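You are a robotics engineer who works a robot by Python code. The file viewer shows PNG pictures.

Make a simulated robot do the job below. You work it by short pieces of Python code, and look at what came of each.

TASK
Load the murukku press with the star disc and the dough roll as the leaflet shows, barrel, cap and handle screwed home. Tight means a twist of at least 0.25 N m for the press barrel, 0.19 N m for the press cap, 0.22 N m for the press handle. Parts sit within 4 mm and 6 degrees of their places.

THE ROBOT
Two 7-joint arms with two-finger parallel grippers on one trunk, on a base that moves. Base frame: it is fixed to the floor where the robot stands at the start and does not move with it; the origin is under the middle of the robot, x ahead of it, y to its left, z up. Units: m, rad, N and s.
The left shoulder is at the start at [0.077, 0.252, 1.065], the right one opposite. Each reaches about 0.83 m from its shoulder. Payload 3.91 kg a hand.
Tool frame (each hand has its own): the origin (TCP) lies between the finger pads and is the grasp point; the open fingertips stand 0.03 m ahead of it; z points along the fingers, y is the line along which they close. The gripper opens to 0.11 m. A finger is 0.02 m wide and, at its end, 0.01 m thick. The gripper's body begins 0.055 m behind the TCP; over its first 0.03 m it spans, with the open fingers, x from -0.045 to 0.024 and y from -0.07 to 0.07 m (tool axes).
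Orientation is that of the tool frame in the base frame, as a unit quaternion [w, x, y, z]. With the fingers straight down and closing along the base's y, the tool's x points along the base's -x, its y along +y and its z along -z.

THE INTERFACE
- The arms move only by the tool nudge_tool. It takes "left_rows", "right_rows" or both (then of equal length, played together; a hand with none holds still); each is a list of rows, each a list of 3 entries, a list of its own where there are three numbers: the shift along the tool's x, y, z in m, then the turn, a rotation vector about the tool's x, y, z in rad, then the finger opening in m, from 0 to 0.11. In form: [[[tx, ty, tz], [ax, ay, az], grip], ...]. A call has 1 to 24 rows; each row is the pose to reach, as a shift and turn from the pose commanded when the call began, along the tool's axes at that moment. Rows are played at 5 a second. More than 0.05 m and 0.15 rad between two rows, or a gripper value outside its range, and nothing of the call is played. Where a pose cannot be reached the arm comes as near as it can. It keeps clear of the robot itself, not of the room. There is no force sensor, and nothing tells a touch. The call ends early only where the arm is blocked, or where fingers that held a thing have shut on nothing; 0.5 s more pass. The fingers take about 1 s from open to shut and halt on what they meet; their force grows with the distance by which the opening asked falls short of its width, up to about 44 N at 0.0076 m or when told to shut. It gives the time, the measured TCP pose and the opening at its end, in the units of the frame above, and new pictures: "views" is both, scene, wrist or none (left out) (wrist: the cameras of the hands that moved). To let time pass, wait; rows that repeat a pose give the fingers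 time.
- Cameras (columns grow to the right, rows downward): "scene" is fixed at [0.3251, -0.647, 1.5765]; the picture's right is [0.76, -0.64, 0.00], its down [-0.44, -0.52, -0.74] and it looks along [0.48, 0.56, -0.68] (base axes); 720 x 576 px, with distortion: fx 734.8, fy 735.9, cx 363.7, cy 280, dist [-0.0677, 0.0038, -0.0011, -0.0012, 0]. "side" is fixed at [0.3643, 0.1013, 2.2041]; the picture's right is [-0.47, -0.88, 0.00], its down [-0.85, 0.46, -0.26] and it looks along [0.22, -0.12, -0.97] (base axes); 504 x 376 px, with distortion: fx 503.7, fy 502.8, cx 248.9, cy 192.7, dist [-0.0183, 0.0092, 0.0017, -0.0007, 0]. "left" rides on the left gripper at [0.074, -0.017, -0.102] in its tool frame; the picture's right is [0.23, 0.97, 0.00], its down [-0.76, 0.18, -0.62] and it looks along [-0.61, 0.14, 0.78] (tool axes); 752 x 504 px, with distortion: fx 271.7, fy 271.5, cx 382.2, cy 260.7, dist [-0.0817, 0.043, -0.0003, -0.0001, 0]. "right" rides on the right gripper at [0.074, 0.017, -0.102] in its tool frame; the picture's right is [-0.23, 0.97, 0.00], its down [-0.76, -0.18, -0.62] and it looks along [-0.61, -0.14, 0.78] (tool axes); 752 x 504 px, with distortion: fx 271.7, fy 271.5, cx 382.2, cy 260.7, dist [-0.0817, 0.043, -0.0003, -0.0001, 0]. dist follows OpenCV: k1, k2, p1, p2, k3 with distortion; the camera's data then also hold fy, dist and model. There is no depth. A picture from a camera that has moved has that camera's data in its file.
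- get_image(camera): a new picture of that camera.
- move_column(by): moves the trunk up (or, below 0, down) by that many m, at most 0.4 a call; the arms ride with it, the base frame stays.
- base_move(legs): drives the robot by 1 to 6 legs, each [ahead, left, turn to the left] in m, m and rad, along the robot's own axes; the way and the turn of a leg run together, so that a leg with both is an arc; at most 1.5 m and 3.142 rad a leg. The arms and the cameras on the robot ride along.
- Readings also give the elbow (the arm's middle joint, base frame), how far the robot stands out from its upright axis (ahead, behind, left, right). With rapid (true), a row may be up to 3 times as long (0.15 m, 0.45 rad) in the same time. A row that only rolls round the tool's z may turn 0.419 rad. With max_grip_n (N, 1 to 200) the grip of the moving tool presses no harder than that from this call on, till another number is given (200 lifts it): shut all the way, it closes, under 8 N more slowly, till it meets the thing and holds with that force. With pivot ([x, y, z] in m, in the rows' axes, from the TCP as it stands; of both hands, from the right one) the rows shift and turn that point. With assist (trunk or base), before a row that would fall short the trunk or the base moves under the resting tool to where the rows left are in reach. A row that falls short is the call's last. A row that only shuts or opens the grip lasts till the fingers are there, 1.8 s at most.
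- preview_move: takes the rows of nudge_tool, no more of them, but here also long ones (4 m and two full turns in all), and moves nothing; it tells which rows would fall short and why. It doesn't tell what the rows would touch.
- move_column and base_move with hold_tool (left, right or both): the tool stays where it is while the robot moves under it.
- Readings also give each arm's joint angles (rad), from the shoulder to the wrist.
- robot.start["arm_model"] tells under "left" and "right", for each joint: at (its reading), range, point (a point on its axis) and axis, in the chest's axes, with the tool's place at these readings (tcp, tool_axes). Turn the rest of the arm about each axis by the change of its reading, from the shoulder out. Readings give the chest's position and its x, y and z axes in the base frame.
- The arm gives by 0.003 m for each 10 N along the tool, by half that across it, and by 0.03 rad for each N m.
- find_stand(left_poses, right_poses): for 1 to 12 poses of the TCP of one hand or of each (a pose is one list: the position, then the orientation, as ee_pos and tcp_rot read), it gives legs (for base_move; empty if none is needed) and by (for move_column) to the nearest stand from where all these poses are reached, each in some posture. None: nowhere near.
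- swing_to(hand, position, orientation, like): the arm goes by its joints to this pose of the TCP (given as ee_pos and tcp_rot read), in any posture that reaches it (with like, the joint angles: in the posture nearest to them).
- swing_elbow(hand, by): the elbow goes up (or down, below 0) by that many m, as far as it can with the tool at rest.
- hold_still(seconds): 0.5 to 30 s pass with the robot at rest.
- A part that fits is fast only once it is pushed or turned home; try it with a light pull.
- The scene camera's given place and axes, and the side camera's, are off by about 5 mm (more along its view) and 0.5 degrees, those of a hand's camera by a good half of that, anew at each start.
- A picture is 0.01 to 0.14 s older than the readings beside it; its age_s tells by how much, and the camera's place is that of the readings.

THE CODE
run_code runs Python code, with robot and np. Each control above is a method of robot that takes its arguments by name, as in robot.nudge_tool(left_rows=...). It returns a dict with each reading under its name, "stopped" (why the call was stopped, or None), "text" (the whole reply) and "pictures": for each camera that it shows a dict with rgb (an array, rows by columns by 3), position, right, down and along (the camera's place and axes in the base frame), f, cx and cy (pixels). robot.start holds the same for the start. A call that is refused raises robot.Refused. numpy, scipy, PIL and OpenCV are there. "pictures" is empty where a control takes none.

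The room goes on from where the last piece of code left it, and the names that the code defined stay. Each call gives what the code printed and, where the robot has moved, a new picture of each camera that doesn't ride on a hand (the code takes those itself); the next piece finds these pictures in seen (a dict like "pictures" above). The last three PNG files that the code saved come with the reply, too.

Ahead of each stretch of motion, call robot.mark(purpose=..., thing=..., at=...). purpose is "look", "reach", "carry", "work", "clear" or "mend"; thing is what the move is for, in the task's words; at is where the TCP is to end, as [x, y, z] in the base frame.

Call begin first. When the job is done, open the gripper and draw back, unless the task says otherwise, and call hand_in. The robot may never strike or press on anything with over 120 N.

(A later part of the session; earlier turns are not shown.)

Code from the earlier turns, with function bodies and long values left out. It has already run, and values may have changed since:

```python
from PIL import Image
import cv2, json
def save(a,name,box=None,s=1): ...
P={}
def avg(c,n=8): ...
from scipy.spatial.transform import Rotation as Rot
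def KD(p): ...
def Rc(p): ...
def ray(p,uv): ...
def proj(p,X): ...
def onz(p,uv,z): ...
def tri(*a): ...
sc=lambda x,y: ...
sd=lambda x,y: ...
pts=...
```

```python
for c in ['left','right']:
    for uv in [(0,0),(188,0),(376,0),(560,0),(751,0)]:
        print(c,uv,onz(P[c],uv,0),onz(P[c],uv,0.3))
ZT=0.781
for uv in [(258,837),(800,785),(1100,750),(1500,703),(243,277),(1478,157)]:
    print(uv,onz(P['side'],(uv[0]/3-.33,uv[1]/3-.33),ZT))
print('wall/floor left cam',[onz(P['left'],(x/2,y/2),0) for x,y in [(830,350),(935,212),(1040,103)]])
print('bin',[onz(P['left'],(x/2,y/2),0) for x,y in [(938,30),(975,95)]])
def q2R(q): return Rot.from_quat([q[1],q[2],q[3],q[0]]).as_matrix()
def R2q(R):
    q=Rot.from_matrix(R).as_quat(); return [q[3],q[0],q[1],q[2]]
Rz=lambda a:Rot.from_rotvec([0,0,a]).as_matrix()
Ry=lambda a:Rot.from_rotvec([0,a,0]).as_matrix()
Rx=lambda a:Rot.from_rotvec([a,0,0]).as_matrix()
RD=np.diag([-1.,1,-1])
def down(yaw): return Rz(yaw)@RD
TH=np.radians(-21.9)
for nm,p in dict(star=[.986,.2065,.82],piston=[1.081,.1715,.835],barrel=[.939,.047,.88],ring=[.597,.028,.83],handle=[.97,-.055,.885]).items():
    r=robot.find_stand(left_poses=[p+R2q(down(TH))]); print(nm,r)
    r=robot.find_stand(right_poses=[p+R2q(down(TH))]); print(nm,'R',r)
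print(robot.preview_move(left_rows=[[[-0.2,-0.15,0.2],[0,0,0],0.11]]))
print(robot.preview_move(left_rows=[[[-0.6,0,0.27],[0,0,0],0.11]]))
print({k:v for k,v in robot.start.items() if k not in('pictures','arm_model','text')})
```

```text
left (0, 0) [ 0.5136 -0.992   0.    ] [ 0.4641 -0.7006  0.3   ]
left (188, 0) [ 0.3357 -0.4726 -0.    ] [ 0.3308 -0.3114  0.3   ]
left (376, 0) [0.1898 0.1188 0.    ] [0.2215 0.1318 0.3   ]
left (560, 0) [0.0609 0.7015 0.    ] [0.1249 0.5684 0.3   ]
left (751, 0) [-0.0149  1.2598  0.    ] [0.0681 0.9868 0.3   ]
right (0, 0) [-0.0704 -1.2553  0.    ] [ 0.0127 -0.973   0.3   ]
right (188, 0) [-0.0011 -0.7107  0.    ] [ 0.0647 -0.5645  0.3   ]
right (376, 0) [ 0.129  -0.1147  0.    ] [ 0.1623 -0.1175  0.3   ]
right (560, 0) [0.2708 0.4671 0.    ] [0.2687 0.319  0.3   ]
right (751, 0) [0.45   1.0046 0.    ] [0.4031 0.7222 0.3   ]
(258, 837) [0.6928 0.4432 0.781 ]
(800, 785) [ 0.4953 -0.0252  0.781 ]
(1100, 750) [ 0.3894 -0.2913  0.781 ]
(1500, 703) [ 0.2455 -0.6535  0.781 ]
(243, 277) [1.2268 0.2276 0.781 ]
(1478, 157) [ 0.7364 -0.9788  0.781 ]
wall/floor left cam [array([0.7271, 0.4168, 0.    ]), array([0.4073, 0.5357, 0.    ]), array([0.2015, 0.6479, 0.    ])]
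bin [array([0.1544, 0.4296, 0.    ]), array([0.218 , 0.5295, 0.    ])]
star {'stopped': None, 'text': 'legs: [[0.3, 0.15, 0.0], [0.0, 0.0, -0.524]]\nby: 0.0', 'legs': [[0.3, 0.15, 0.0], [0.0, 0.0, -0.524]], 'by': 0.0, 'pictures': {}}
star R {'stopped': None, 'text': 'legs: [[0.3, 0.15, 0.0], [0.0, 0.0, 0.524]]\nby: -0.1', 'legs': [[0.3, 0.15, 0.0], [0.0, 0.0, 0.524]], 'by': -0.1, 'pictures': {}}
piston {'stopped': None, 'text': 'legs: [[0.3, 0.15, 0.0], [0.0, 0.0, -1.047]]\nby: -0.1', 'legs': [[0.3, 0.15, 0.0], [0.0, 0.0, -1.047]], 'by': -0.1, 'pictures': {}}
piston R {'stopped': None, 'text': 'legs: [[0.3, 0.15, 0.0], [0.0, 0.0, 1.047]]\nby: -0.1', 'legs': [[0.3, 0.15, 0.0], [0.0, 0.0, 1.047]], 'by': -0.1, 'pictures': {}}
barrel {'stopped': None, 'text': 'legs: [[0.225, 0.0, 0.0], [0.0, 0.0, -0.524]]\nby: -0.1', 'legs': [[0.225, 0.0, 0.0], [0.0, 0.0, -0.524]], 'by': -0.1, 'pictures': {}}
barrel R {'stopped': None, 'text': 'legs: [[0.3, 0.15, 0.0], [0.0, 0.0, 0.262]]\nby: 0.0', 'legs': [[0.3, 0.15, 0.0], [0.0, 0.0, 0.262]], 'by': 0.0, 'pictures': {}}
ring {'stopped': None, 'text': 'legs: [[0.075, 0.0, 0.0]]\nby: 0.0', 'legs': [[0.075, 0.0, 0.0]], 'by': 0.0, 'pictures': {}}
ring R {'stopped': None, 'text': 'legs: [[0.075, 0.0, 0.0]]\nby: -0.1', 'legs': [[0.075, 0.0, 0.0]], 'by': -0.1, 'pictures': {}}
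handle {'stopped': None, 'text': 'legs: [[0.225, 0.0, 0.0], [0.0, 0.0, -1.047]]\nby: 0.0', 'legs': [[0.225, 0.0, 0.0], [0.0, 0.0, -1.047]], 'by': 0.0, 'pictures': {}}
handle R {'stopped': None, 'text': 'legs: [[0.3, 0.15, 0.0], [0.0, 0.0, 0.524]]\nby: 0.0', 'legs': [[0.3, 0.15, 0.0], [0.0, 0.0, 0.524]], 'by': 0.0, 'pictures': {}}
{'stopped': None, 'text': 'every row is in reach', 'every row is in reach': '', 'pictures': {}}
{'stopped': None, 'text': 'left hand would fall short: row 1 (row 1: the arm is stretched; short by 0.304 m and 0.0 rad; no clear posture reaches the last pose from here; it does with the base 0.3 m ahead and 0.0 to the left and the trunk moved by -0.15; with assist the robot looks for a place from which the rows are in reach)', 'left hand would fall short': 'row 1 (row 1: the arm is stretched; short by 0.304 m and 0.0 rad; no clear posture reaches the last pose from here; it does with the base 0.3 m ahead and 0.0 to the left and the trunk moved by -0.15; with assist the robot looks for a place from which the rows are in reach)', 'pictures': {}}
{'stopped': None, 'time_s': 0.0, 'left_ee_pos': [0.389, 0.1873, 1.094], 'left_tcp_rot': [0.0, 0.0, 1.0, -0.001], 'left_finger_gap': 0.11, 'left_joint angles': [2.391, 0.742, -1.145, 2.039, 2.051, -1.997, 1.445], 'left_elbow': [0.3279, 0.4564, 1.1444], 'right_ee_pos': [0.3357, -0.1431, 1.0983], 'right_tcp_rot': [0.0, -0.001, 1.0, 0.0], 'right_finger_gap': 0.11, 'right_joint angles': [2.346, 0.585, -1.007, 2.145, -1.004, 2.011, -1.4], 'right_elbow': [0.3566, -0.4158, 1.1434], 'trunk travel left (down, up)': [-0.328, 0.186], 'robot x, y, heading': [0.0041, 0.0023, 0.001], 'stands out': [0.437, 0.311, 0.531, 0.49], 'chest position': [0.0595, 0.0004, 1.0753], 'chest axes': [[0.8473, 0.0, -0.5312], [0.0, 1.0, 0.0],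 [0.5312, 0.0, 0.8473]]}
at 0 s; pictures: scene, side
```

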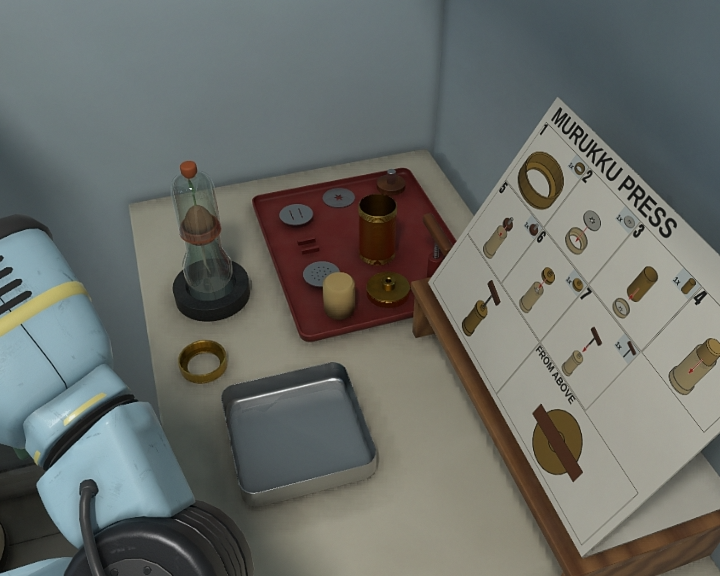

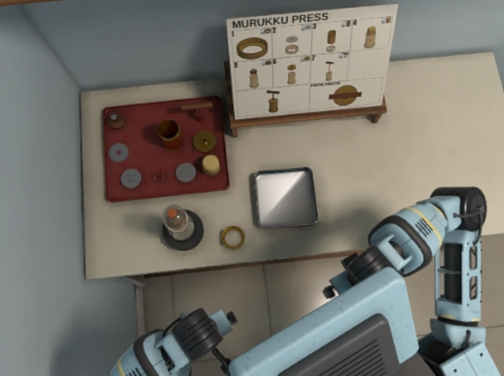

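```python
import time,re
AM=robot.start['arm_model']
def fk(h,q):
    m=AM[h]; R=np.eye(3); t=np.zeros(3); pts=[]; axs=[]
    for i in range(7):
        p=np.array(m['point'][i]); a=np.array(m['axis'][i]); a=a/np.linalg.norm(a)
        pts.append(R@p+t); axs.append(R@a)
        Ri=cv2.Rodrigues(a*(q[i]-m['at'][i]))[0]
        t=t+R@(p-Ri@p); R=R@Ri
    return R@np.array(m['tcp'])+t, R@np.array(m['tool_axes']).T, np.array(pts), np.array(axs)
S=robot.start
def chest(S): return np.array(S['chest position']),np.array(S['chest axes']).T
c,C=chest(S)
for h in ['left','right']:
    p,R,pts,axs=fk(h,S[h+'_joint angles']); print(C@p+c,S[h+'_ee_pos']); print(C@R)
    p,R,pts,axs=fk(h,np.zeros(7)); print(p,R,pts,axs,sep='\n')
def pose(S,h): return np.array(S[h+'_ee_pos']),q2R(S[h+'_tcp_rot'])
def row(p0,R0,p,R,g): return [list(map(float,R0.T@(np.array(p)-p0))),list(map(float,Rot.from_matrix(R0.T@R).as_rotvec())),float(g)]
p0,R0=pose(S,'left')
t0=time.time()
sh=np.array([0.077,0.252,1.065])
for el in [75,45,20,0]:
    d=np.array([np.cos(np.radians(el)),0,np.sin(np.radians(el))])
    R=Ry(-np.radians(el+90))@RD
    for L in [0.84,0.87,0.9,0.93,0.96,0.99]:
        r=robot.preview_move(left_rows=[row(p0,R0,sh+d*L,R,.11)])['text']
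        print(el,L,r[40:230])
        if time.time()-t0>40: break
```

```text
[0.389  0.1888 1.0937] [0.389, 0.1873, 1.094]
[[-1.     -0.     -0.0002]
 [-0.      1.      0.0018]
 [ 0.0002  0.0017 -1.    ]]
[ 0.0201  0.2521 -0.8302]
[[-1.  0.  0.]
 [ 0.  1.  0.]
 [-0. -0. -1.]]
[[ 0.02    0.182   0.    ]
 [ 0.02    0.252   0.    ]
 [ 0.02    0.252  -0.0999]
 [ 0.05    0.252  -0.3328]
 [ 0.02    0.252  -0.4312]
 [ 0.0201  0.252  -0.6401]
 [ 0.0202  0.2521 -0.6951]]
[[ 0.     -1.      0.    ]
 [ 1.      0.      0.0001]
 [-0.     -0.      1.    ]
 [ 0.     -1.     -0.    ]
 [-0.0001 -0.      1.    ]
 [-0.     -1.     -0.    ]
 [-0.     -0.      1.    ]]
[ 0.3364 -0.1429  1.0978] [0.3357, -0.1431, 1.0983]
[[-1.0001 -0.0012  0.0016]
 [-0.0012  1.     -0.0008]
 [-0.0016 -0.0007 -1.0001]]
[ 0.02   -0.2521 -0.83  ]
[[-1.     -0.0001  0.0001]
 [-0.0001  1.     -0.0001]
 [-0.0001 -0.     -1.    ]]
[[ 0.02   -0.182   0.    ]
 [ 0.02   -0.252   0.    ]
 [ 0.02   -0.252  -0.0998]
 [ 0.05   -0.252  -0.3327]
 [ 0.0199 -0.252  -0.431 ]
 [ 0.02   -0.252  -0.6399]
 [ 0.02   -0.2521 -0.6949]]
[[ 0.     -1.      0.    ]
 [-1.      0.     -0.    ]
 [-0.      0.     -1.    ]
 [ 0.     -1.      0.    ]
 [ 0.     -0.0001 -1.    ]
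 [ 0.     -1.      0.0001]
 [ 0.0001 -0.0001 -1.    ]]
75 0.84 : the arm would meet the robot's body; short by 0.62 m and 2.269 rad; the last pose is in reach with the trunk moved by 0.1 m; with assist the robot looks for a place from which the rows are
75 0.87 : the arm would meet the robot's body; short by 0.646 m and 2.286 rad; the last pose is in reach with the trunk moved by 0.1 m; with assist the robot looks for a place from which the rows ar
75 0.9 : the arm would meet the robot's body; short by 0.672 m and 2.286 rad; the last pose is in reach with the trunk moved by 0.15 m; with assist the robot looks for a place from which the rows a
75 0.93 : the arm would meet the robot's body; short by 0.697 m and 2.304 rad; the last pose is in reach with the trunk moved by 0.15 m; with assist the robot looks for a place from which the rows a
75 0.96 : the arm would meet the robot's body; short by 0.723 m and 2.321 rad; the last pose is in reach with the trunk moved by 0.15 m; with assist the robot looks for a place from which the rows a
75 0.99 : the arm would meet the robot's body; short by 0.751 m and 2.321 rad; no clear posture reaches the last pose from here; with assist the robot looks for a place from which the rows are in re
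45 0.84 : the arm is stretched; short by 0.011 m and 0.035 rad; the last pose is in reach with the trunk moved by 0.15 m; with assist the robot looks for a place from which the rows are in reach)
45 0.87 : the arm is stretched; short by 0.046 m and 0.157 rad; the last pose is in reach with the trunk moved by 0.1 m; with assist the robot looks for a place from which the rows are in reach)
45 0.9 : joint 1 at its end (1 is at the shoulder); short by 0.083 m and 0.279 rad; no clear posture reaches the last pose from here; it does with the base 0.1 m ahead and 0.0 to the left and the t
45 0.93 : joint 1 at its end (1 is at the shoulder); short by 0.122 m and 0.401 rad; no clear posture reaches the last pose from here; it does with the base 0.1 m ahead and 0.0 to the left and the t
45 0.96 : joint 1 at its end (1 is at the shoulder); short by 0.161 m and 0.489 rad; no clear posture reaches the last pose from here; it does with the base 0.2 m ahead and 0.0 to the left and the t
45 0.99 : joint 1 at its end (1 is at the shoulder); short by 0.203 m and 0.611 rad; no clear posture reaches the last pose from here; it does with the base 0.2 m ahead and 0.0 to the left and the t
20 0.84 : the arm is stretched; short by 0.008 m and 0.035 rad; the last pose is in reach with the trunk moved by 0.05 m; with assist the robot looks for a place from which the rows are in reach)
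20 0.87 : the arm is stretched; short by 0.041 m and 0.14 rad; no clear posture reaches the last pose from here; it does with the base 0.1 m ahead and 0.0 to the left; with assist the robot looks fo
20 0.9 : the arm is stretched; short by 0.076 m and 0.227 rad; no clear posture reaches the last pose from here; it does with the base 0.2 m ahead and 0.0 to the left; with assist the robot looks f
20 0.93 : the arm is stretched; short by 0.112 m and 0.332 rad; no clear posture reaches the last pose from here; it does with the base 0.2 m ahead and 0.0 to the left; with assist the robot looks f
20 0.96 : the arm is stretched; short by 0.15 m and 0.436 rad; no clear posture reaches the last pose from here; it does with the base 0.2 m ahead and 0.0 to the left; with assist the robot looks fo
20 0.99 : the arm is stretched; short by 0.19 m and 0.524 rad; no clear posture reaches the last pose from here; it does with the base 0.3 m ahead and 0.0 to the left; with assist the robot looks fo
0 0.84 : the arm is stretched; short by 0.008 m and 0.017 rad; the last pose is in reach with the trunk moved by -0.1 m; with assist the robot looks for a place from which the rows are in reach)
0 0.87 : the arm is stretched; short by 0.04 m and 0.105 rad; no clear posture reaches the last pose from here; it does with the base 0.1 m ahead and 0.0 to the left; with assist the robot looks fo
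0 0.9 : the arm is stretched; short by 0.073 m and 0.209 rad; no clear posture reaches the last pose from here; it does with the base 0.2 m ahead and 0.0 to the left; with assist the robot looks f
0 0.93 : the arm is stretched; short by 0.108 m and 0.279 rad; no clear posture reaches the last pose from here; it does with the base 0.2 m ahead and 0.0 to the left; with assist the robot looks f
0 0.96 : the arm is stretched; short by 0.144 m and 0.349 rad; no clear posture reaches the last pose from here; it does with the base 0.2 m ahead and 0.0 to the left; with assist the robot looks f
0 0.99 : the arm is stretched; short by 0.181 m and 0.419 rad; no clear posture reaches the last pose from here; it does with the base 0.2 m ahead and 0.0 to the left and the trunk moved by -0.15;
at 0 s; pictures: scene, side
```

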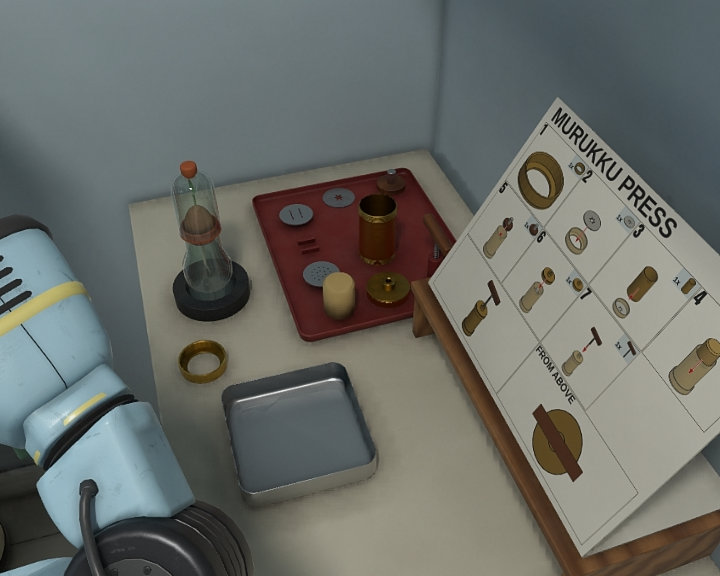

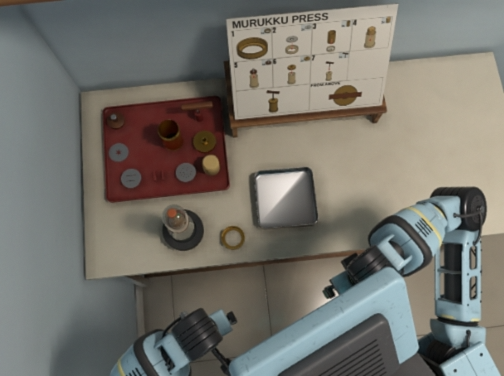

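```python
T=Rz(TH)  # table axes in base
def W(u,v,z): return T@np.array([u,v,z])
def U(p): return T.T@np.array(p)
t0=time.time()
for el in [-20,0,20,35,50,65]:
    d=np.array([np.cos(np.radians(el)),0,np.sin(np.radians(el))])
    R=Ry(-np.radians(el+90))@RD
    lo,hi=0.83,1.15; best=''
    for k in range(7):
        L=(lo+hi)/2
        r=robot.preview_move(left_rows=[row(p0,R0,sh+d*L,R,.11)])['text']
        if 'no clear posture' in r: hi=L
        else: lo=L; best=re.findall(r'moved by ([-\d.]+)',r)
    print(el,round(lo,3),best,round(time.time()-t0))
for u,v in [(1.0,0.3),(1.05,0.3),(1.1,0.3),(1.15,.3),(1.0,0.0),(1.05,0),(1.1,0),(1.15,0),(1.0,0.55),(1.05,.55),(1.1,.55)]:
    r=robot.find_stand(left_poses=[list(W(u,v,0.83))+R2q(down(TH))]); 
    print(u,v,r.get('legs'),r.get('by'),U(r['legs'][0][:2]+[0]) if r.get('legs') else r['text'],round(time.time()-t0))
```

```text
-20 0.952 ['-0.3'] 3
0 0.845 ['-0.15'] 6
20 0.84 ['0.05'] 11
35 0.867 ['0.1'] 16
50 0.91 ['0.15'] 22
65 0.95 ['0.15'] 29
1.0 0.3 [[0.3, 0.15, 0.0], [0.0, 0.0, -1.571]] 0.0 [0.2224 0.2511 0.    ] 30
1.05 0.3 [[0.3, 0.15, 0.0], [0.0, 0.0, -1.571]] 0.0 [0.2224 0.2511 0.    ] 30
1.1 0.3 None None legs: None
by: None 31
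1.15 0.3 None None legs: None
by: None 31
1.0 0.0 [[0.15, -0.225, 0.0], [0.0, 0.0, -1.571]] 0.0 [ 0.2231 -0.1528  0.    ] 31
1.05 0 [[0.15, -0.225, 0.0], [0.0, 0.0, -1.571]] 0.0 [ 0.2231 -0.1528  0.    ] 31
1.1 0 None None legs: None
by: None 32
1.15 0 None None legs: None
by: None 32
1.0 0.55 [[0.3, 0.15, 0.0], [0.0, 0.0, -1.047]] -0.1 [0.2224 0.2511 0.    ] 33
1.05 0.55 None None legs: None
by: None 33
1.1 0.55 None None legs: None
by: None 33
at 0 s; pictures: scene, side
```

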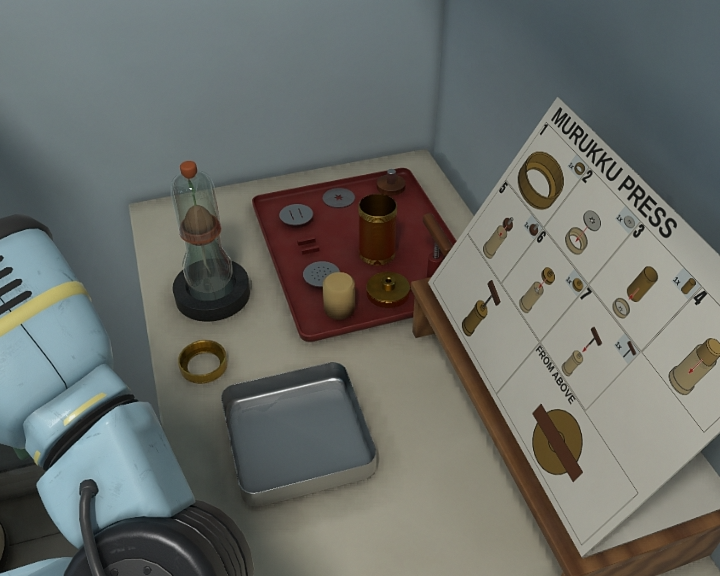

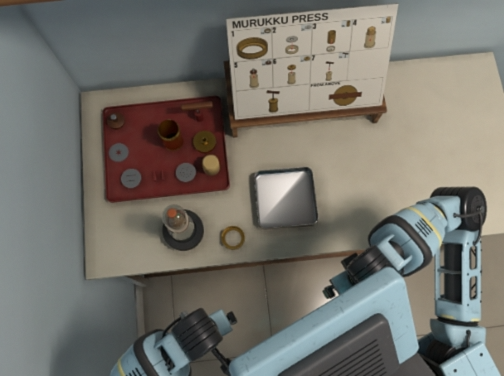

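```python
def topview(p,z,u0,u1,v0,v1,res=0.0006,grid=0.05):
    us=np.arange(u1,u0,-res); vs=np.arange(v1,v0,-res)
    V,Uu=np.meshgrid(vs,us); X=np.stack([Uu,V,np.full_like(V,z)],-1).reshape(-1,3)@T.T
    uv=fproj(p,X).reshape(len(us),len(vs),2).astype(np.float32)
    im=cv2.remap(p['rgb'],uv[...,0],uv[...,1],cv2.INTER_CUBIC); im=np.clip(im*1.4,0,255).astype(np.uint8)
    for u in np.arange(np.ceil(u0/grid)*grid,u1,grid):
        y=int(round((u1-u)/res)); cv2.line(im,(0,y),(im.shape[1],y),(0,255,255),1); cv2.putText(im,'%.2f'%u,(2,y-2),0,.45,(255,255,0),1)
    for v in np.arange(np.ceil(v0/grid)*grid,v1,grid):
        x=int(round((v1-v)/res)); cv2.line(im,(x,0),(x,im.shape[0]),(0,255,255),1); cv2.putText(im,'%.2f'%v,(x+2,12),0,.45,(255,255,0),1)
    return im
def fproj(p,X):
    Y=(np.atleast_2d(X)-p['position'])@Rc(p).T
    x=Y[:,0]/Y[:,2];y=Y[:,1]/Y[:,2];r=x*x+y*y;k1,k2,p1,p2,k3=p['dist']
    s=1+k1*r+k2*r*r+k3*r**3
    return np.stack([p['f']*(x*s+2*p1*x*y+p2*(r+2*x*x))+p['cx'],p['fy']*(y*s+p1*(r+2*y*y)+2*p2*x*y)+p['cy']],-1)
save(topview(P['side'],0.80,0.42,1.08,-0.05,0.7),'a.png')
save(topview(P['scene'],0.781,0.42,1.08,-0.05,0.7),'b.png')
for k,(a,b) in {'leaf tl':((557.5,97),(679/3,57/3)),'leaf bl':((428,281),(705/3,357/3)),'leaf br':((584,555),(1146/3,316/3)),'steel fl':((224,390),(773/3,682/3)),'steel br':((376,456),(934/3,505/3)),'steel fr':((245,494),(950/3,670/3)),'ledge':((411.5,281),(694/3,374/3))}.items():
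    X,e=tri((P['scene'],a),(P['side'],b)); print(k,U(X),e)
for k,(a,b) in pts.items():
    pass
```

```text
leaf tl [1.014  0.2038 1.1455] [0.0002, 0.0002]
leaf bl [0.8632 0.2057 0.8871] [0.0007, 0.0007]
leaf br [ 0.8632 -0.2166  0.8799] [0.0005, 0.0005]
steel fl [0.5625 0.1748 0.8025] [0.0021, 0.0021]
steel br [0.7168 0.0017 0.818 ] [0.0004, 0.0004]
steel fr [0.556  0.0079 0.8053] [0.0008, 0.0008]
ledge [0.846  0.2177 0.8833] [0.0034, 0.0034]
Traceback (most recent call last):
  File "code7", line 21, in <module>
    for k,(a,b) in pts.items():
                   ^^^^^^^^^
AttributeError: 'numpy.ndarray' object has no attribute 'items'. Did you mean: 'item'?
at 0 s; pictures: a.png, b.png
```

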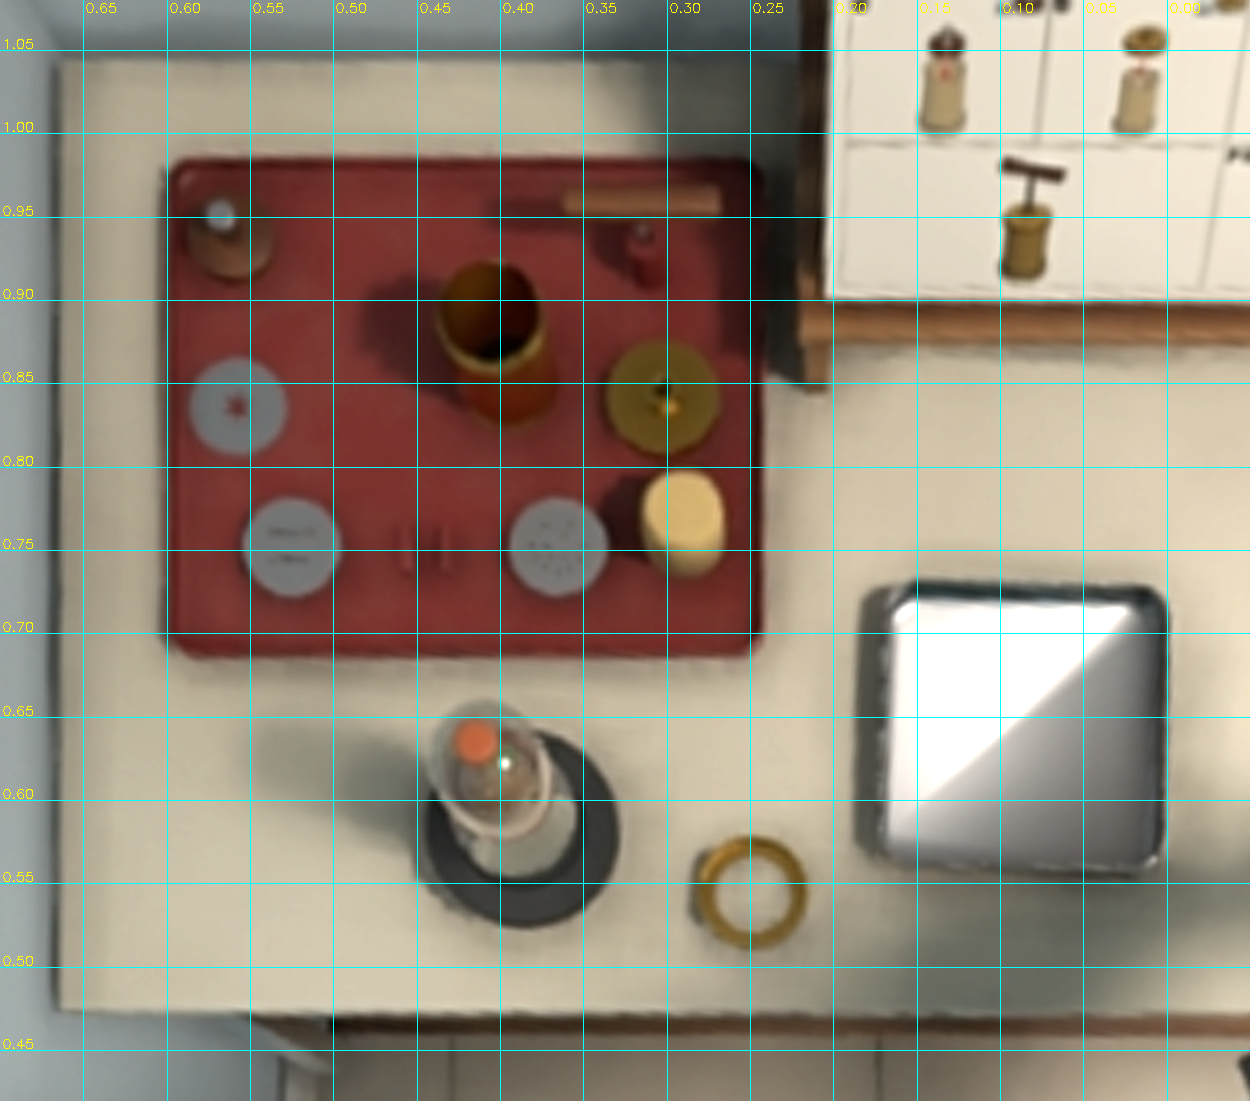

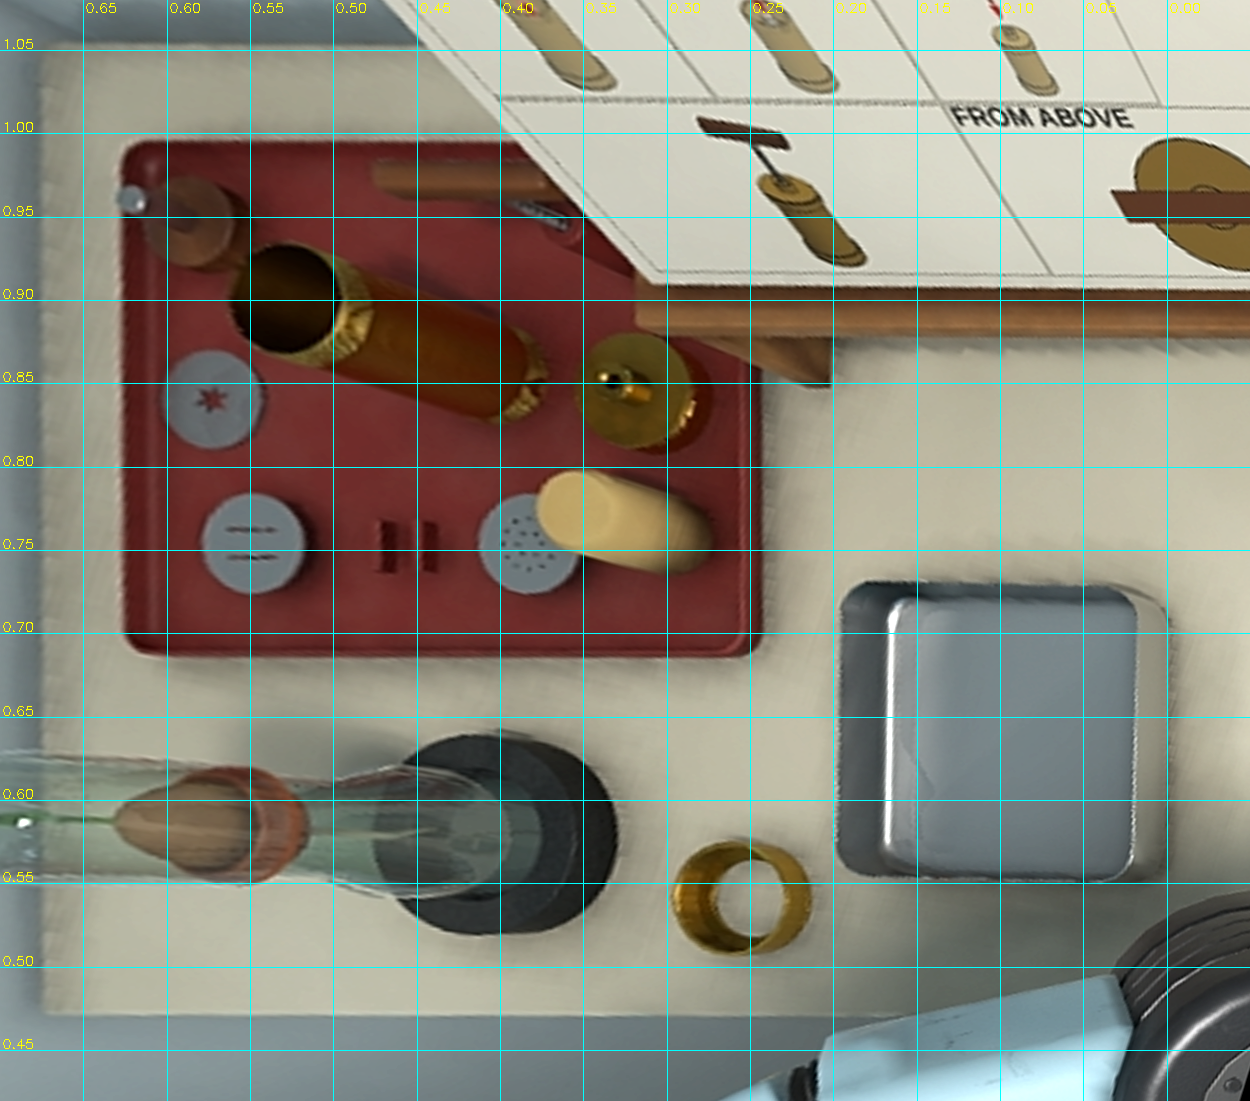

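```python
LIM=np.array(AM['left']['range'])
def rx(a): c,s=np.cos(a),np.sin(a); return np.array([[1,0,0],[0,c,-s],[0,s,c]])
def ry(a): c,s=np.cos(a),np.sin(a); return np.array([[c,0,s],[0,1,0],[-s,0,c]])
def rz(a): c,s=np.cos(a),np.sin(a); return np.array([[c,-s,0],[s,c,0],[0,0,1]])
E0=np.array([0.03,0,-0.3328]);F0=np.array([-0.03,0,-0.3072])
def FK(h,q):
    s=1 if h=='left' else -1
    Sh=np.array([0.02,.252*s,0]); R1=ry(-q[0]);R2=R1@rx(s*q[1]);R3=R2@rz(s*q[2]);E=Sh+R3@E0
    R4=R3@ry(-q[3]);Wr=E+R4@F0;R5=R4@rz(s*q[4]);R6=R5@ry(-q[5]);R7=R6@rz(s*q[6]);p=Wr+R7@[0,0,-.19]
    ax=np.array([[0,-1,0],s*R1[:,0],s*R2[:,2],-R3[:,1],s*R4[:,2],-R5[:,1],s*R6[:,2]]);pt=np.array([Sh,Sh,Sh,E,Wr,Wr,Wr])
    J=np.vstack([np.cross(ax,p-pt).T,ax.T])
    return p,R7@RD,Sh,E,Wr,J
wrap=lambda a:(a+np.pi)%(2*np.pi)-np.pi
def IK(h,p,R,sw,flip):
    # chest frame; sw = 0 elbow down (chest -z), pi/2 outward
    s=1 if h=='left' else -1
    Sh=np.array([0.02,.252*s,0]);Wr=p-0.19*R[:,2];d=Wr-Sh;L=np.linalg.norm(d);a=np.linalg.norm(E0);b=np.linalg.norm(F0)
    if L>=a+b: return None
    q4=np.arccos((L*L-a*a-b*b)/(2*a*b))+np.arctan2(.03,.3328)+np.arctan2(.03,.3072)
    w=E0+ry(-q4)@F0;n=d/L;e1=np.array([0,0,-1.])+n*n[2];e1/=np.linalg.norm(e1);e2=s*np.cross(n,e1)
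    e=np.cos(sw)*e1+np.sin(sw)*e2
    n0=w/np.linalg.norm(w);e0=E0-n0*(E0@n0);e0/=np.linalg.norm(e0)
    R3=np.array([n,e,np.cross(n,e)]).T@np.array([n0,e0,np.cross(n0,e0)])
    A=Rot.from_matrix(R3).as_euler('YXZ');q=[-A[0],s*A[1],s*A[2],q4]
    if q[0]<-2: q[0]+=2*np.pi
    M=(R3@ry(-q4)).T@R@RD;B=Rot.from_matrix(M).as_euler('ZYZ')
    if flip<0: q+=[s*B[0],-B[1],s*B[2]]
    else: q+=[s*wrap(B[0]+np.pi),B[1],s*wrap(B[2]+np.pi)]
    return np.array(q)
q=np.array(S['left_joint angles']);f=FK('left',q);print(f[0],fk('left',q)[0],IK('left',f[0],f[1],1.9,-1))
def segd(a,b,X):
    t=np.clip((X-a)@(b-a)/((b-a)@(b-a)),0,1); return np.linalg.norm(X-a-t[:,None]*(b-a),axis=1)
BOT=np.array([W(.581,.385,z) for z in [.85,.9,.94,.975,1.012]]);BR=np.array([.037,.037,.037,.035,.017])
def clear(Sh,E,Wr):
    b=min((segd(Sh,E,BOT)-BR).min()-.065,(segd(E,Wr,BOT)-BR).min()-.07)
    w=0.67-max(U(E)[1]+.075,U(Wr)[1]+.065,U(Sh)[1]+.09)
    return b,w
def chest_at(u0,v0,psi,dx=0.02,z=1.205,bow=17):
    H=rz(TH+np.radians(psi)); return W(u0,v0,0)+H@[dx,0,z],H@ry(np.radians(bow))
def scan(h,cc,p,R,flip,show=False):
    c,C=cc;out=[]
    for sw in np.radians(np.arange(0,181,10)):
        q=IK(h,C.T@(p-c),C.T@R,sw,flip)
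        if q is None: return []
        m=np.minimum(q-LIM[:,0],LIM[:,1]-q)[:6].min()
        _,_,Sh,E,Wr,_=FK(h,q);Sh,E,Wr=[C@x+c for x in(Sh,E,Wr)]
        b,w=clear(Sh,E,Wr)
        if show: print(round(np.degrees(sw)),q.round(2),round(m,2),U(E).round(2),round(b,3),round(w,3))
        if m>0.03: out.append((round(np.degrees(sw)),round(b,2),round(q[3],2)))
    return out
dn=lambda y:down(TH+np.radians(y))
def side(az,tilt): return rz(TH+np.radians(az))@ry(np.radians(tilt))@np.array([[0,0,1.],[0,-1,0],[1,0,0]]).T
goals=dict(star=(.837,.56,.82),piston=(.939,.562,.838),barrel=(.854,.394,.895),dough=(.757,.288,.86),cap=(.841,.302,.82),handle=(.921,.308,.895),ring=(.543,.248,.828),scr=(.52,.22,.895),top=(.52,.22,1.0))
for st in [(.22,.17,-30),(.22,.22,-20),(.19,.2,-35)]:
    cc=chest_at(*st);print(st)
    for k,g in goals.items():
        o=scan('left',cc,W(*g),dn(0),-1); print(' ',k,o[0][2] if o else None,[(a,float(b)) for a,b,_ in o[::2]])
scan('right',chest_at(.22,.17,-30),W(.5,.212,.797),side(20,10),1,True);
print([U(onz(P['left'],(x/2,y/2),0)) for x,y in [(941,0),(938,30),(945,60),(960,85),(975,95)]])
save(P['left']['rgb'],'a.png',(440,0,640,90),6)
```

```text
[0.2693 0.1884 0.1905] [0.2694 0.1884 0.1906] [ 2.6905  0.796  -1.509   2.039   2.1398 -1.7912  1.3198]
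(0.22, 0.17, -30)
  star 1.39 [(0, -0.0), (20, 0.05), (40, 0.09), (60, 0.12), (80, 0.14), (100, 0.15)]
  piston 0.77 [(0, 0.01), (20, 0.03), (40, 0.05), (60, 0.07), (80, 0.09), (100, 0.1), (120, 0.11)]
  barrel 1.6 [(40, 0.04), (60, 0.08), (80, 0.12), (100, 0.14)]
  dough 1.93 [(40, -0.04), (60, 0.01), (80, 0.05), (100, 0.08)]
  cap 1.53 [(10, -0.09), (30, -0.04), (50, 0.0), (70, 0.05), (90, 0.08), (110, 0.11)]
  handle 1.24 [(20, -0.05), (40, -0.0), (60, 0.04), (80, 0.08), (100, 0.11), (120, 0.13)]
  ring 2.46 [(50, -0.05), (70, -0.07), (90, -0.05), (110, -0.01)]
  scr None []
  top None []
(0.22, 0.22, -20)
  star 1.33 [(0, 0.03), (20, 0.08), (40, 0.12), (60, 0.15), (80, 0.17), (100, 0.18), (120, 0.18)]
  piston 0.57 [(0, 0.05), (20, 0.07), (40, 0.08), (60, 0.1), (80, 0.11), (100, 0.12), (120, 0.12)]
  barrel 1.41 [(30, 0.03), (50, 0.07), (70, 0.11), (90, 0.14), (110, 0.15)]
  dough 1.71 [(40, -0.03), (60, 0.01), (80, 0.05), (100, 0.07), (120, 0.09)]
  cap 1.27 [(0, -0.1), (20, -0.06), (40, -0.02), (60, 0.02), (80, 0.06), (100, 0.08), (120, 0.1)]
  handle 0.88 [(0, -0.04), (20, -0.02), (40, 0.01), (60, 0.04), (80, 0.07), (100, 0.1), (120, 0.12)]
  ring 2.24 [(50, -0.05), (70, -0.07), (90, -0.06), (110, -0.02), (130, 0.02)]
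  scr 2.34 [(70, -0.06), (90, -0.01), (110, 0.04), (130, 0.08), (150, 0.1)]
  top 2.41 [(80, 0.04), (100, 0.1), (120, 0.14), (140, 0.16), (160, 0.16)]
(0.19, 0.2, -35)
  star 1.35 [(0, 0.01), (20, 0.06), (40, 0.1), (60, 0.13), (80, 0.14), (100, 0.16)]
  piston 0.68 [(0, 0.02), (20, 0.04), (40, 0.06), (60, 0.08), (80, 0.09), (100, 0.1), (120, 0.11)]
  barrel 1.54 [(30, 0.02), (50, 0.07), (70, 0.11), (90, 0.13)]
  dough 1.87 [(40, -0.03), (60, 0.01), (80, 0.05), (100, 0.08)]
  cap 1.46 [(0, -0.09), (20, -0.06), (40, -0.01), (60, 0.03), (80, 0.07), (100, 0.1), (120, 0.12)]
  handle 1.14 [(0, -0.06), (20, -0.04), (40, 0.0), (60, 0.04), (80, 0.08), (100, 0.11), (120, 0.13)]
  ring 2.41 [(50, -0.05), (70, -0.07), (90, -0.05), (110, -0.01)]
  scr None []
  top None []
0 [-0.01  0.02 -1.04  1.69  1.94  0.2   0.96] 0.42 [ 0.06 -0.01  0.88] 0.243 0.457
10 [ 0.1   0.08 -1.17  1.69  1.89  0.33  1.14] 0.48 [ 0.08 -0.04  0.87] 0.243 0.457
20 [ 0.22  0.12 -1.3   1.69  1.89  0.45  1.25] 0.52 [ 0.11 -0.07  0.87] 0.243 0.457
30 [ 0.34  0.14 -1.44  1.69  1.93  0.58  1.34] 0.55 [ 0.14 -0.09  0.87] 0.243 0.457
40 [ 0.47  0.15 -1.58  1.69  1.97  0.71  1.42] 0.55 [ 0.17 -0.11  0.87] 0.243 0.457
50 [ 0.6   0.14 -1.72  1.69  2.02  0.83  1.5 ] 0.54 [ 0.2  -0.13  0.88] 0.243 0.457
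60 [ 0.72  0.12 -1.85  1.69  2.08  0.95  1.58] 0.52 [ 0.23 -0.14  0.89] 0.243 0.457
70 [ 0.84  0.07 -1.99  1.69  2.15  1.07  1.66] 0.47 [ 0.27 -0.15  0.91] 0.243 0.457
80 [ 0.95  0.01 -2.11  1.69  2.22  1.18  1.75] 0.42 [ 0.3  -0.14  0.93] 0.243 0.457
90 [ 1.05 -0.06 -2.23  1.69  2.3   1.28  1.84] 0.33 [ 0.33 -0.14  0.95] 0.243 0.457
100 [ 1.15 -0.14 -2.34  1.69  2.39  1.38  1.94] 0.22 [ 0.36 -0.13  0.97] 0.243 0.457
110 [ 1.23 -0.23 -2.45  1.69  2.49  1.46  2.04] 0.12 [ 0.39 -0.11  0.99] 0.243 0.457
120 [ 1.31 -0.33 -2.55  1.69  2.59  1.54  2.15] 0.02 [ 0.41 -0.08  1.02] 0.243 0.457
130 [ 1.38 -0.44 -2.64  1.69  2.7   1.61  2.27] -0.08 [ 0.42 -0.06  1.04] 0.243 0.457
140 [ 1.44 -0.55 -2.74  1.69  2.82  1.66  2.4 ] -0.17 [ 0.43 -0.03  1.06] 0.243 0.457
150 [ 1.5  -0.67 -2.83  1.69  2.94  1.69  2.53] -0.27 [0.43 0.   1.08] 0.243 0.457
160 [ 1.54 -0.79 -2.92  1.69  3.07  1.71  2.66] -0.39 [0.43 0.04 1.1 ] 0.243 0.457
170 [ 1.58 -0.91 -3.01  1.69 -3.08  1.71  2.8 ] -0.51 [0.42 0.07 1.11] 0.239 0.457
180 [ 1.59 -1.04 -3.12  1.69 -2.96  1.69  2.94] -0.64 [0.4  0.1  1.12] 0.232 0.457
[array([-0.0443,  0.4338,  0.    ]), array([-0.017 ,  0.4562,  0.    ]), array([0.0025, 0.494 , 0.    ]), array([0.0106, 0.5404, 0.    ]), array([0.0048, 0.5726, 0.    ])]
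at 0 s; pictures: a.png
```

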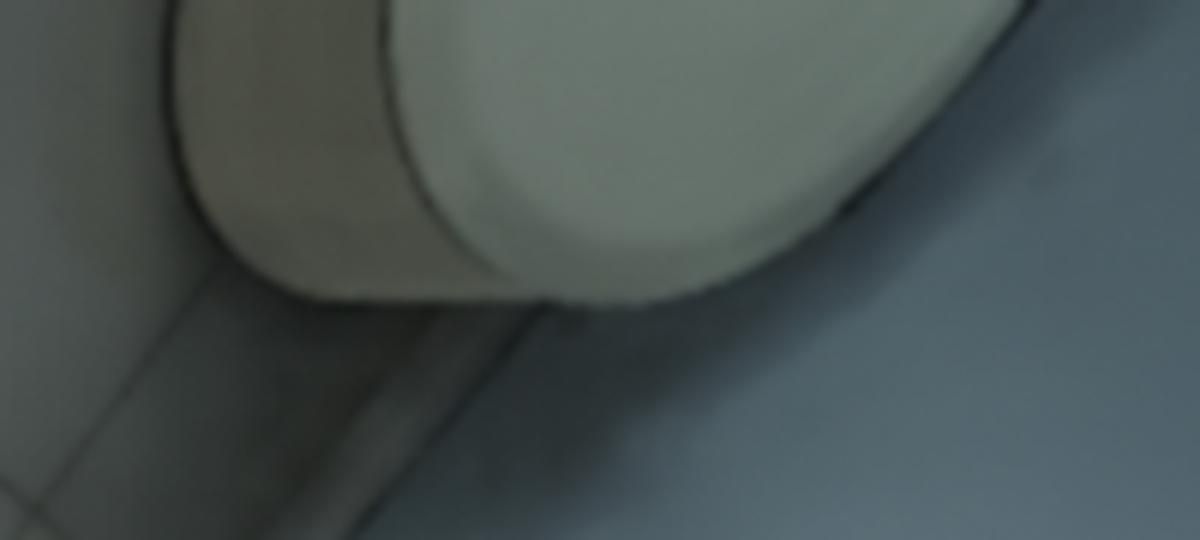

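```python
goals.update(ring=(.517,.215,.828),scr=(.517,.215,.895),top=(.517,.215,1.0))
for tr in [dict(dx=0.02,z=1.205,bow=17),dict(dx=0.0,z=1.245,bow=10)]:
  for st in [(.22,.22,-25),(.22,.25,-25),(.24,.22,-20),(.2,.24,-32)]:
    cc=chest_at(*st,**tr);print(tr,st)
    for k,g in goals.items():
        o=scan('left',cc,W(*g),dn(0),-1); print(' ',k,o[0][2] if o else None,[(a,float(b)) for a,b,_ in o if a>=60])
cc=chest_at(.22,.23,-25,dx=0.0,z=1.245,bow=10)
scan('left',cc,W(*goals['ring']),dn(0),-1,True);
scan('left',cc,W(*goals['star']),dn(0),-1,True);
```

```text
(110, 0.11), (120, 0.12), (130, 0.13)]
  handle 1.08 [(60, 0.06), (70, 0.07), (80, 0.09), (90, 0.1), (100, 0.11), (110, 0.12), (120, 0.13), (130, 0.14)]
  ring 2.29 [(60, -0.08), (70, -0.08), (80, -0.07), (90, -0.04), (100, -0.02), (110, 0.01), (120, 0.03), (130, 0.05)]
  scr 2.4 [(70, -0.06), (80, -0.03), (90, 0.0), (100, 0.03), (110, 0.05), (120, 0.07), (130, 0.09), (140, 0.1)]
  top 2.48 [(80, 0.05), (90, 0.08), (100, 0.11), (110, 0.13), (120, 0.15), (130, 0.16), (140, 0.17), (150, 0.17)]
{'dx': 0.0, 'z': 1.245, 'bow': 10} (0.22, 0.22, -25)
  star 1.23 [(60, 0.14), (70, 0.15), (80, 0.16), (90, 0.17), (100, 0.18), (110, 0.18), (120, 0.18), (130, 0.18)]
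  piston None []
  barrel 1.36 [(60, 0.1), (70, 0.11), (80, 0.13), (90, 0.14), (100, 0.15), (110, 0.16), (120, 0.16), (130, 0.17)]
  dough 1.65 [(60, 0.01), (70, 0.03), (80, 0.05), (90, 0.06), (100, 0.07), (110, 0.08), (120, 0.09), (130, 0.1)]
  cap 1.18 [(60, 0.03), (70, 0.04), (80, 0.06), (90, 0.07), (100, 0.09), (110, 0.1), (120, 0.11), (130, 0.11)]
  handle 0.81 [(60, 0.06), (70, 0.08), (80, 0.09), (90, 0.1), (100, 0.11), (110, 0.12), (120, 0.13), (130, 0.14), (140, 0.15)]
  ring 2.14 [(60, -0.05), (70, -0.06), (80, -0.06), (90, -0.03), (100, -0.01), (110, 0.01), (120, 0.04), (130, 0.05)]
  scr 2.28 [(60, -0.05), (70, -0.03), (80, -0.01), (90, 0.01), (100, 0.04), (110, 0.06), (120, 0.08), (130, 0.09), (140, 0.1)]
  top 2.4 [(70, 0.03), (80, 0.06), (90, 0.09), (100, 0.12), (110, 0.14), (120, 0.16), (130, 0.16), (140, 0.17), (150, 0.17)]
{'dx': 0.0, 'z': 1.245, 'bow': 10} (0.22, 0.25, -25)
  star 1.27 [(60, 0.15), (70, 0.16), (80, 0.17), (90, 0.18), (100, 0.18), (110, 0.19), (120, 0.19), (130, 0.19)]
  piston 0.42 [(60, 0.12), (70, 0.12), (80, 0.12), (90, 0.13), (100, 0.13), (110, 0.13), (120, 0.13), (130, 0.13), (140, 0.13)]
  barrel 1.34 [(60, 0.1), (70, 0.12), (80, 0.13), (90, 0.14), (100, 0.15), (110, 0.16), (120, 0.17), (130, 0.17)]
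  dough 1.6 [(60, 0.02), (70, 0.04), (80, 0.05), (90, 0.06), (100, 0.08), (110, 0.09), (120, 0.09), (130, 0.1)]
  cap 1.13 [(60, 0.03), (70, 0.05), (80, 0.07), (90, 0.08), (100, 0.09), (110, 0.1), (120, 0.11), (130, 0.11)]
  handle 0.73 [(60, 0.07), (70, 0.08), (80, 0.09), (90, 0.1), (100, 0.11), (110, 0.12), (120, 0.13), (130, 0.14), (140, 0.14)]
  ring 2.06 [(60, -0.06), (70, -0.07), (80, -0.06), (90, -0.03), (100, -0.01), (110, 0.01), (120, 0.03), (130, 0.05), (140, 0.07)]
  scr 2.2 [(60, -0.05), (70, -0.04), (80, -0.01), (90, 0.01), (100, 0.04), (110, 0.06), (120, 0.08), (130, 0.09), (140, 0.1)]
  top 2.32 [(70, 0.03), (80, 0.06), (90, 0.09), (100, 0.12), (110, 0.14), (120, 0.15), (130, 0.16), (140, 0.17), (150, 0.17), (160, 0.17)]
{'dx': 0.0, 'z': 1.245, 'bow': 10} (0.24, 0.22, -20)
  star 1.25 [(60, 0.14), (70, 0.16), (80, 0.17), (90, 0.17), (100, 0.18), (110, 0.18), (120, 0.19), (130, 0.19)]
  piston 0.32 [(60, 0.1), (70, 0.1), (80, 0.11), (90, 0.11), (100, 0.11), (110, 0.11), (120, 0.11), (130, 0.12), (140, 0.12)]
  barrel 1.36 [(60, 0.1), (70, 0.11), (80, 0.13), (90, 0.14), (100, 0.15), (110, 0.16), (120, 0.16), (130, 0.17)]
  dough 1.63 [(60, 0.01), (70, 0.03), (80, 0.05), (90, 0.06), (100, 0.07), (110, 0.08), (120, 0.09), (130, 0.1)]
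  cap 1.17 [(60, 0.03), (70, 0.05), (80, 0.06), (90, 0.07), (100, 0.09), (110, 0.1), (120, 0.11), (130, 0.11), (140, 0.12)]
  handle 0.79 [(60, 0.06), (70, 0.08), (80, 0.09), (90, 0.1), (100, 0.11), (110, 0.12), (120, 0.13), (130, 0.14), (140, 0.15)]
  ring 2.11 [(60, -0.05), (70, -0.06), (80, -0.06), (90, -0.04), (100, -0.01), (110, 0.01), (120, 0.03), (130, 0.05), (140, 0.07)]
  scr 2.25 [(60, -0.05), (70, -0.04), (80, -0.01), (90, 0.01), (100, 0.04), (110, 0.06), (120, 0.08), (130, 0.09), (140, 0.1)]
  top 2.37 [(70, 0.02), (80, 0.06), (90, 0.09), (100, 0.12), (110, 0.14), (120, 0.15), (130, 0.16), (140, 0.17), (150, 0.17), (160, 0.17)]
{'dx': 0.0, 'z': 1.245, 'bow': 10} (0.2, 0.24, -32)
  star 1.27 [(60, 0.15), (70, 0.16), (80, 0.17), (90, 0.17), (100, 0.18), (110, 0.18), (120, 0.19)]
  piston 0.45 [(60, 0.11), (70, 0.11), (80, 0.12), (90, 0.12), (100, 0.12), (110, 0.13), (120, 0.13), (130, 0.13), (140, 0.13)]
  barrel 1.39 [(60, 0.1), (70, 0.12), (80, 0.13), (90, 0.14), (100, 0.15), (110, 0.16), (120, 0.17)]
  dough 1.66 [(60, 0.02), (70, 0.04), (80, 0.05), (90, 0.07), (100, 0.08), (110, 0.09), (120, 0.1), (130, 0.1)]
  cap 1.21 [(60, 0.03), (70, 0.05), (80, 0.07), (90, 0.08), (100, 0.09), (110, 0.1), (120, 0.11), (130, 0.12)]
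  handle 0.86 [(60, 0.06), (70, 0.08), (80, 0.1), (90, 0.11), (100, 0.12), (110, 0.13), (120, 0.14), (130, 0.15)]
  ring 2.14 [(60, -0.06), (70, -0.07), (80, -0.05), (90, -0.03), (100, -0.01), (110, 0.02), (120, 0.04), (130, 0.06)]
  scr 2.28 [(60, -0.05), (70, -0.03), (80, -0.01), (90, 0.02), (100, 0.04), (110, 0.06), (120, 0.08), (130, 0.09)]
  top 2.41 [(70, 0.03), (80, 0.06), (90, 0.1), (100, 0.12), (110, 0.14), (120, 0.16), (130, 0.17), (140, 0.17)]
0 [ 0.07 -0.03 -0.45  2.11 -0.08 -2.03  0.84] -0.02 [0.33 0.43 0.91] 0.056 0.13
10 [ 0.14  0.1  -0.55  2.11  0.07 -2.03  1.02] -0.02 [0.36 0.46 0.91] 0.04 0.13
20 [ 0.22  0.22 -0.65  2.11  0.22 -2.01  1.19] -0.0 [0.4  0.48 0.91] 0.021 0.113
30 [ 0.32  0.33 -0.77  2.11  0.37 -1.96  1.35] 0.04 [0.44 0.5  0.93] -0.0 0.095
40 [ 0.44  0.43 -0.91  2.11  0.5  -1.9   1.51] 0.11 [0.48 0.51 0.94] -0.022 0.082
50 [ 0.58  0.51 -1.07  2.11  0.61 -1.82  1.65] 0.19 [0.52 0.52 0.97] -0.042 0.076
60 [ 0.73  0.56 -1.24  2.11  0.71 -1.72  1.77] 0.29 [0.56 0.52 1.  ] -0.055 0.075
70 [ 0.9   0.6  -1.43  2.11  0.8  -1.61  1.89] 0.4 [0.59 0.51 1.03] -0.063 0.081
80 [ 1.08  0.6  -1.63  2.11  0.87 -1.49  1.99] 0.4 [0.62 0.5  1.06] -0.056 0.092
90 [ 1.25  0.58 -1.82  2.11  0.94 -1.37  2.09] 0.4 [0.64 0.49 1.1 ] -0.033 0.109
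100 [ 1.42  0.53 -2.    2.11  0.99 -1.24  2.18] 0.4 [0.66 0.46 1.13] -0.009 0.13
110 [ 1.56  0.46 -2.17  2.11  1.03 -1.11  2.27] 0.4 [0.67 0.44 1.17] 0.014 0.13
120 [ 1.69  0.37 -2.31  2.11  1.06 -0.97  2.36] 0.25 [0.67 0.41 1.2 ] 0.036 0.13
130 [ 1.79  0.26 -2.44  2.11  1.08 -0.84  2.46] 0.12 [0.67 0.37 1.23] 0.054 0.13
140 [ 1.88  0.15 -2.55  2.11  1.08 -0.7   2.56] 0.01 [0.66 0.34 1.26] 0.069 0.13
150 [ 1.96  0.02 -2.66  2.11  1.05 -0.56  2.69] -0.09 [0.64 0.3  1.29] 0.078 0.13
160 [ 2.02 -0.11 -2.75  2.11  0.97 -0.43  2.87] -0.18 [0.62 0.27 1.3 ] 0.081 0.13
170 [ 2.07 -0.25 -2.83  2.11  0.78 -0.3  -3.13] -0.27 [0.59 0.24 1.32] 0.082 0.13
180 [ 2.11 -0.39 -2.92  2.11  0.36 -0.22 -2.61] -0.35 [0.56 0.2  1.32] 0.082 0.13
0 [ 0.59  0.38  0.5   1.24  0.1  -1.79 -0.15] 0.22 [0.53 0.51 0.97] 0.027 0.045
10 [ 0.54  0.46  0.38  1.24  0.26 -1.77 -0.05] 0.24 [0.53 0.54 0.98] 0.052 0.045
20 [ 0.51  0.56  0.25  1.24  0.42 -1.73  0.06] 0.28 [0.53 0.56 0.99] 0.075 0.03
30 [ 0.49  0.65  0.12  1.24  0.57 -1.68  0.15] 0.33 [0.53 0.59 1.  ] 0.096 0.005
40 [ 0.48  0.75 -0.03  1.24  0.72 -1.62  0.23] 0.39 [0.53 0.61 1.02] 0.114 -0.017
50 [ 0.5   0.85 -0.18  1.24  0.86 -1.54  0.31] 0.46 [0.54 0.63 1.04] 0.131 -0.036
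60 [ 0.54  0.94 -0.36  1.24  0.99 -1.46  0.37] 0.55 [0.55 0.65 1.06] 0.145 -0.052
70 [ 0.62  1.03 -0.57  1.24  1.12 -1.37  0.42] 0.64 [0.55 0.66 1.08] 0.156 -0.063
80 [ 0.75  1.1  -0.83  1.24  1.25 -1.27  0.46] 0.74 [0.56 0.66 1.11] 0.166 -0.07
90 [ 0.94  1.16 -1.15  1.24  1.38 -1.17  0.49] 0.84 [0.58 0.67 1.14] 0.173 -0.071
100 [ 1.18  1.18 -1.52  1.24  1.52 -1.06  0.51] 0.94 [0.59 0.66 1.16] 0.179 -0.069
110 [ 1.44  1.17 -1.89  1.24  1.66 -0.96  0.5 ] 0.67 [0.6  0.66 1.18] 0.183 -0.061
120 [ 1.65  1.12 -2.23  1.24  1.81 -0.85  0.48] 0.34 [0.61 0.64 1.21] 0.185 -0.049
130 [ 1.79  1.05 -2.5   1.24  1.98 -0.75  0.44] 0.06 [0.63 0.63 1.23] 0.187 -0.033
140 [ 1.88  0.97 -2.73  1.24  2.18 -0.66  0.36] -0.16 [0.64 0.61 1.24] 0.187 -0.013
150 [ 1.94  0.88 -2.91  1.24  2.42 -0.58  0.24] -0.35 [0.65 0.58 1.25] 0.186 0.01
160 [ 1.96  0.78 -3.07  1.24  2.7  -0.52  0.07] -0.51 [0.66 0.56 1.26] 0.183 0.036
170 [ 1.96  0.68  3.07  1.24  3.02 -0.49 -0.14] -0.5 [0.67 0.53 1.27] 0.18 0.045
180 [ 1.94  0.58  2.93  1.24 -2.93 -0.5  -0.36] -0.37 [0.67 0.51 1.27] 0.173 0.045
at 0 s; pictures: none, as the robot has not moved
```

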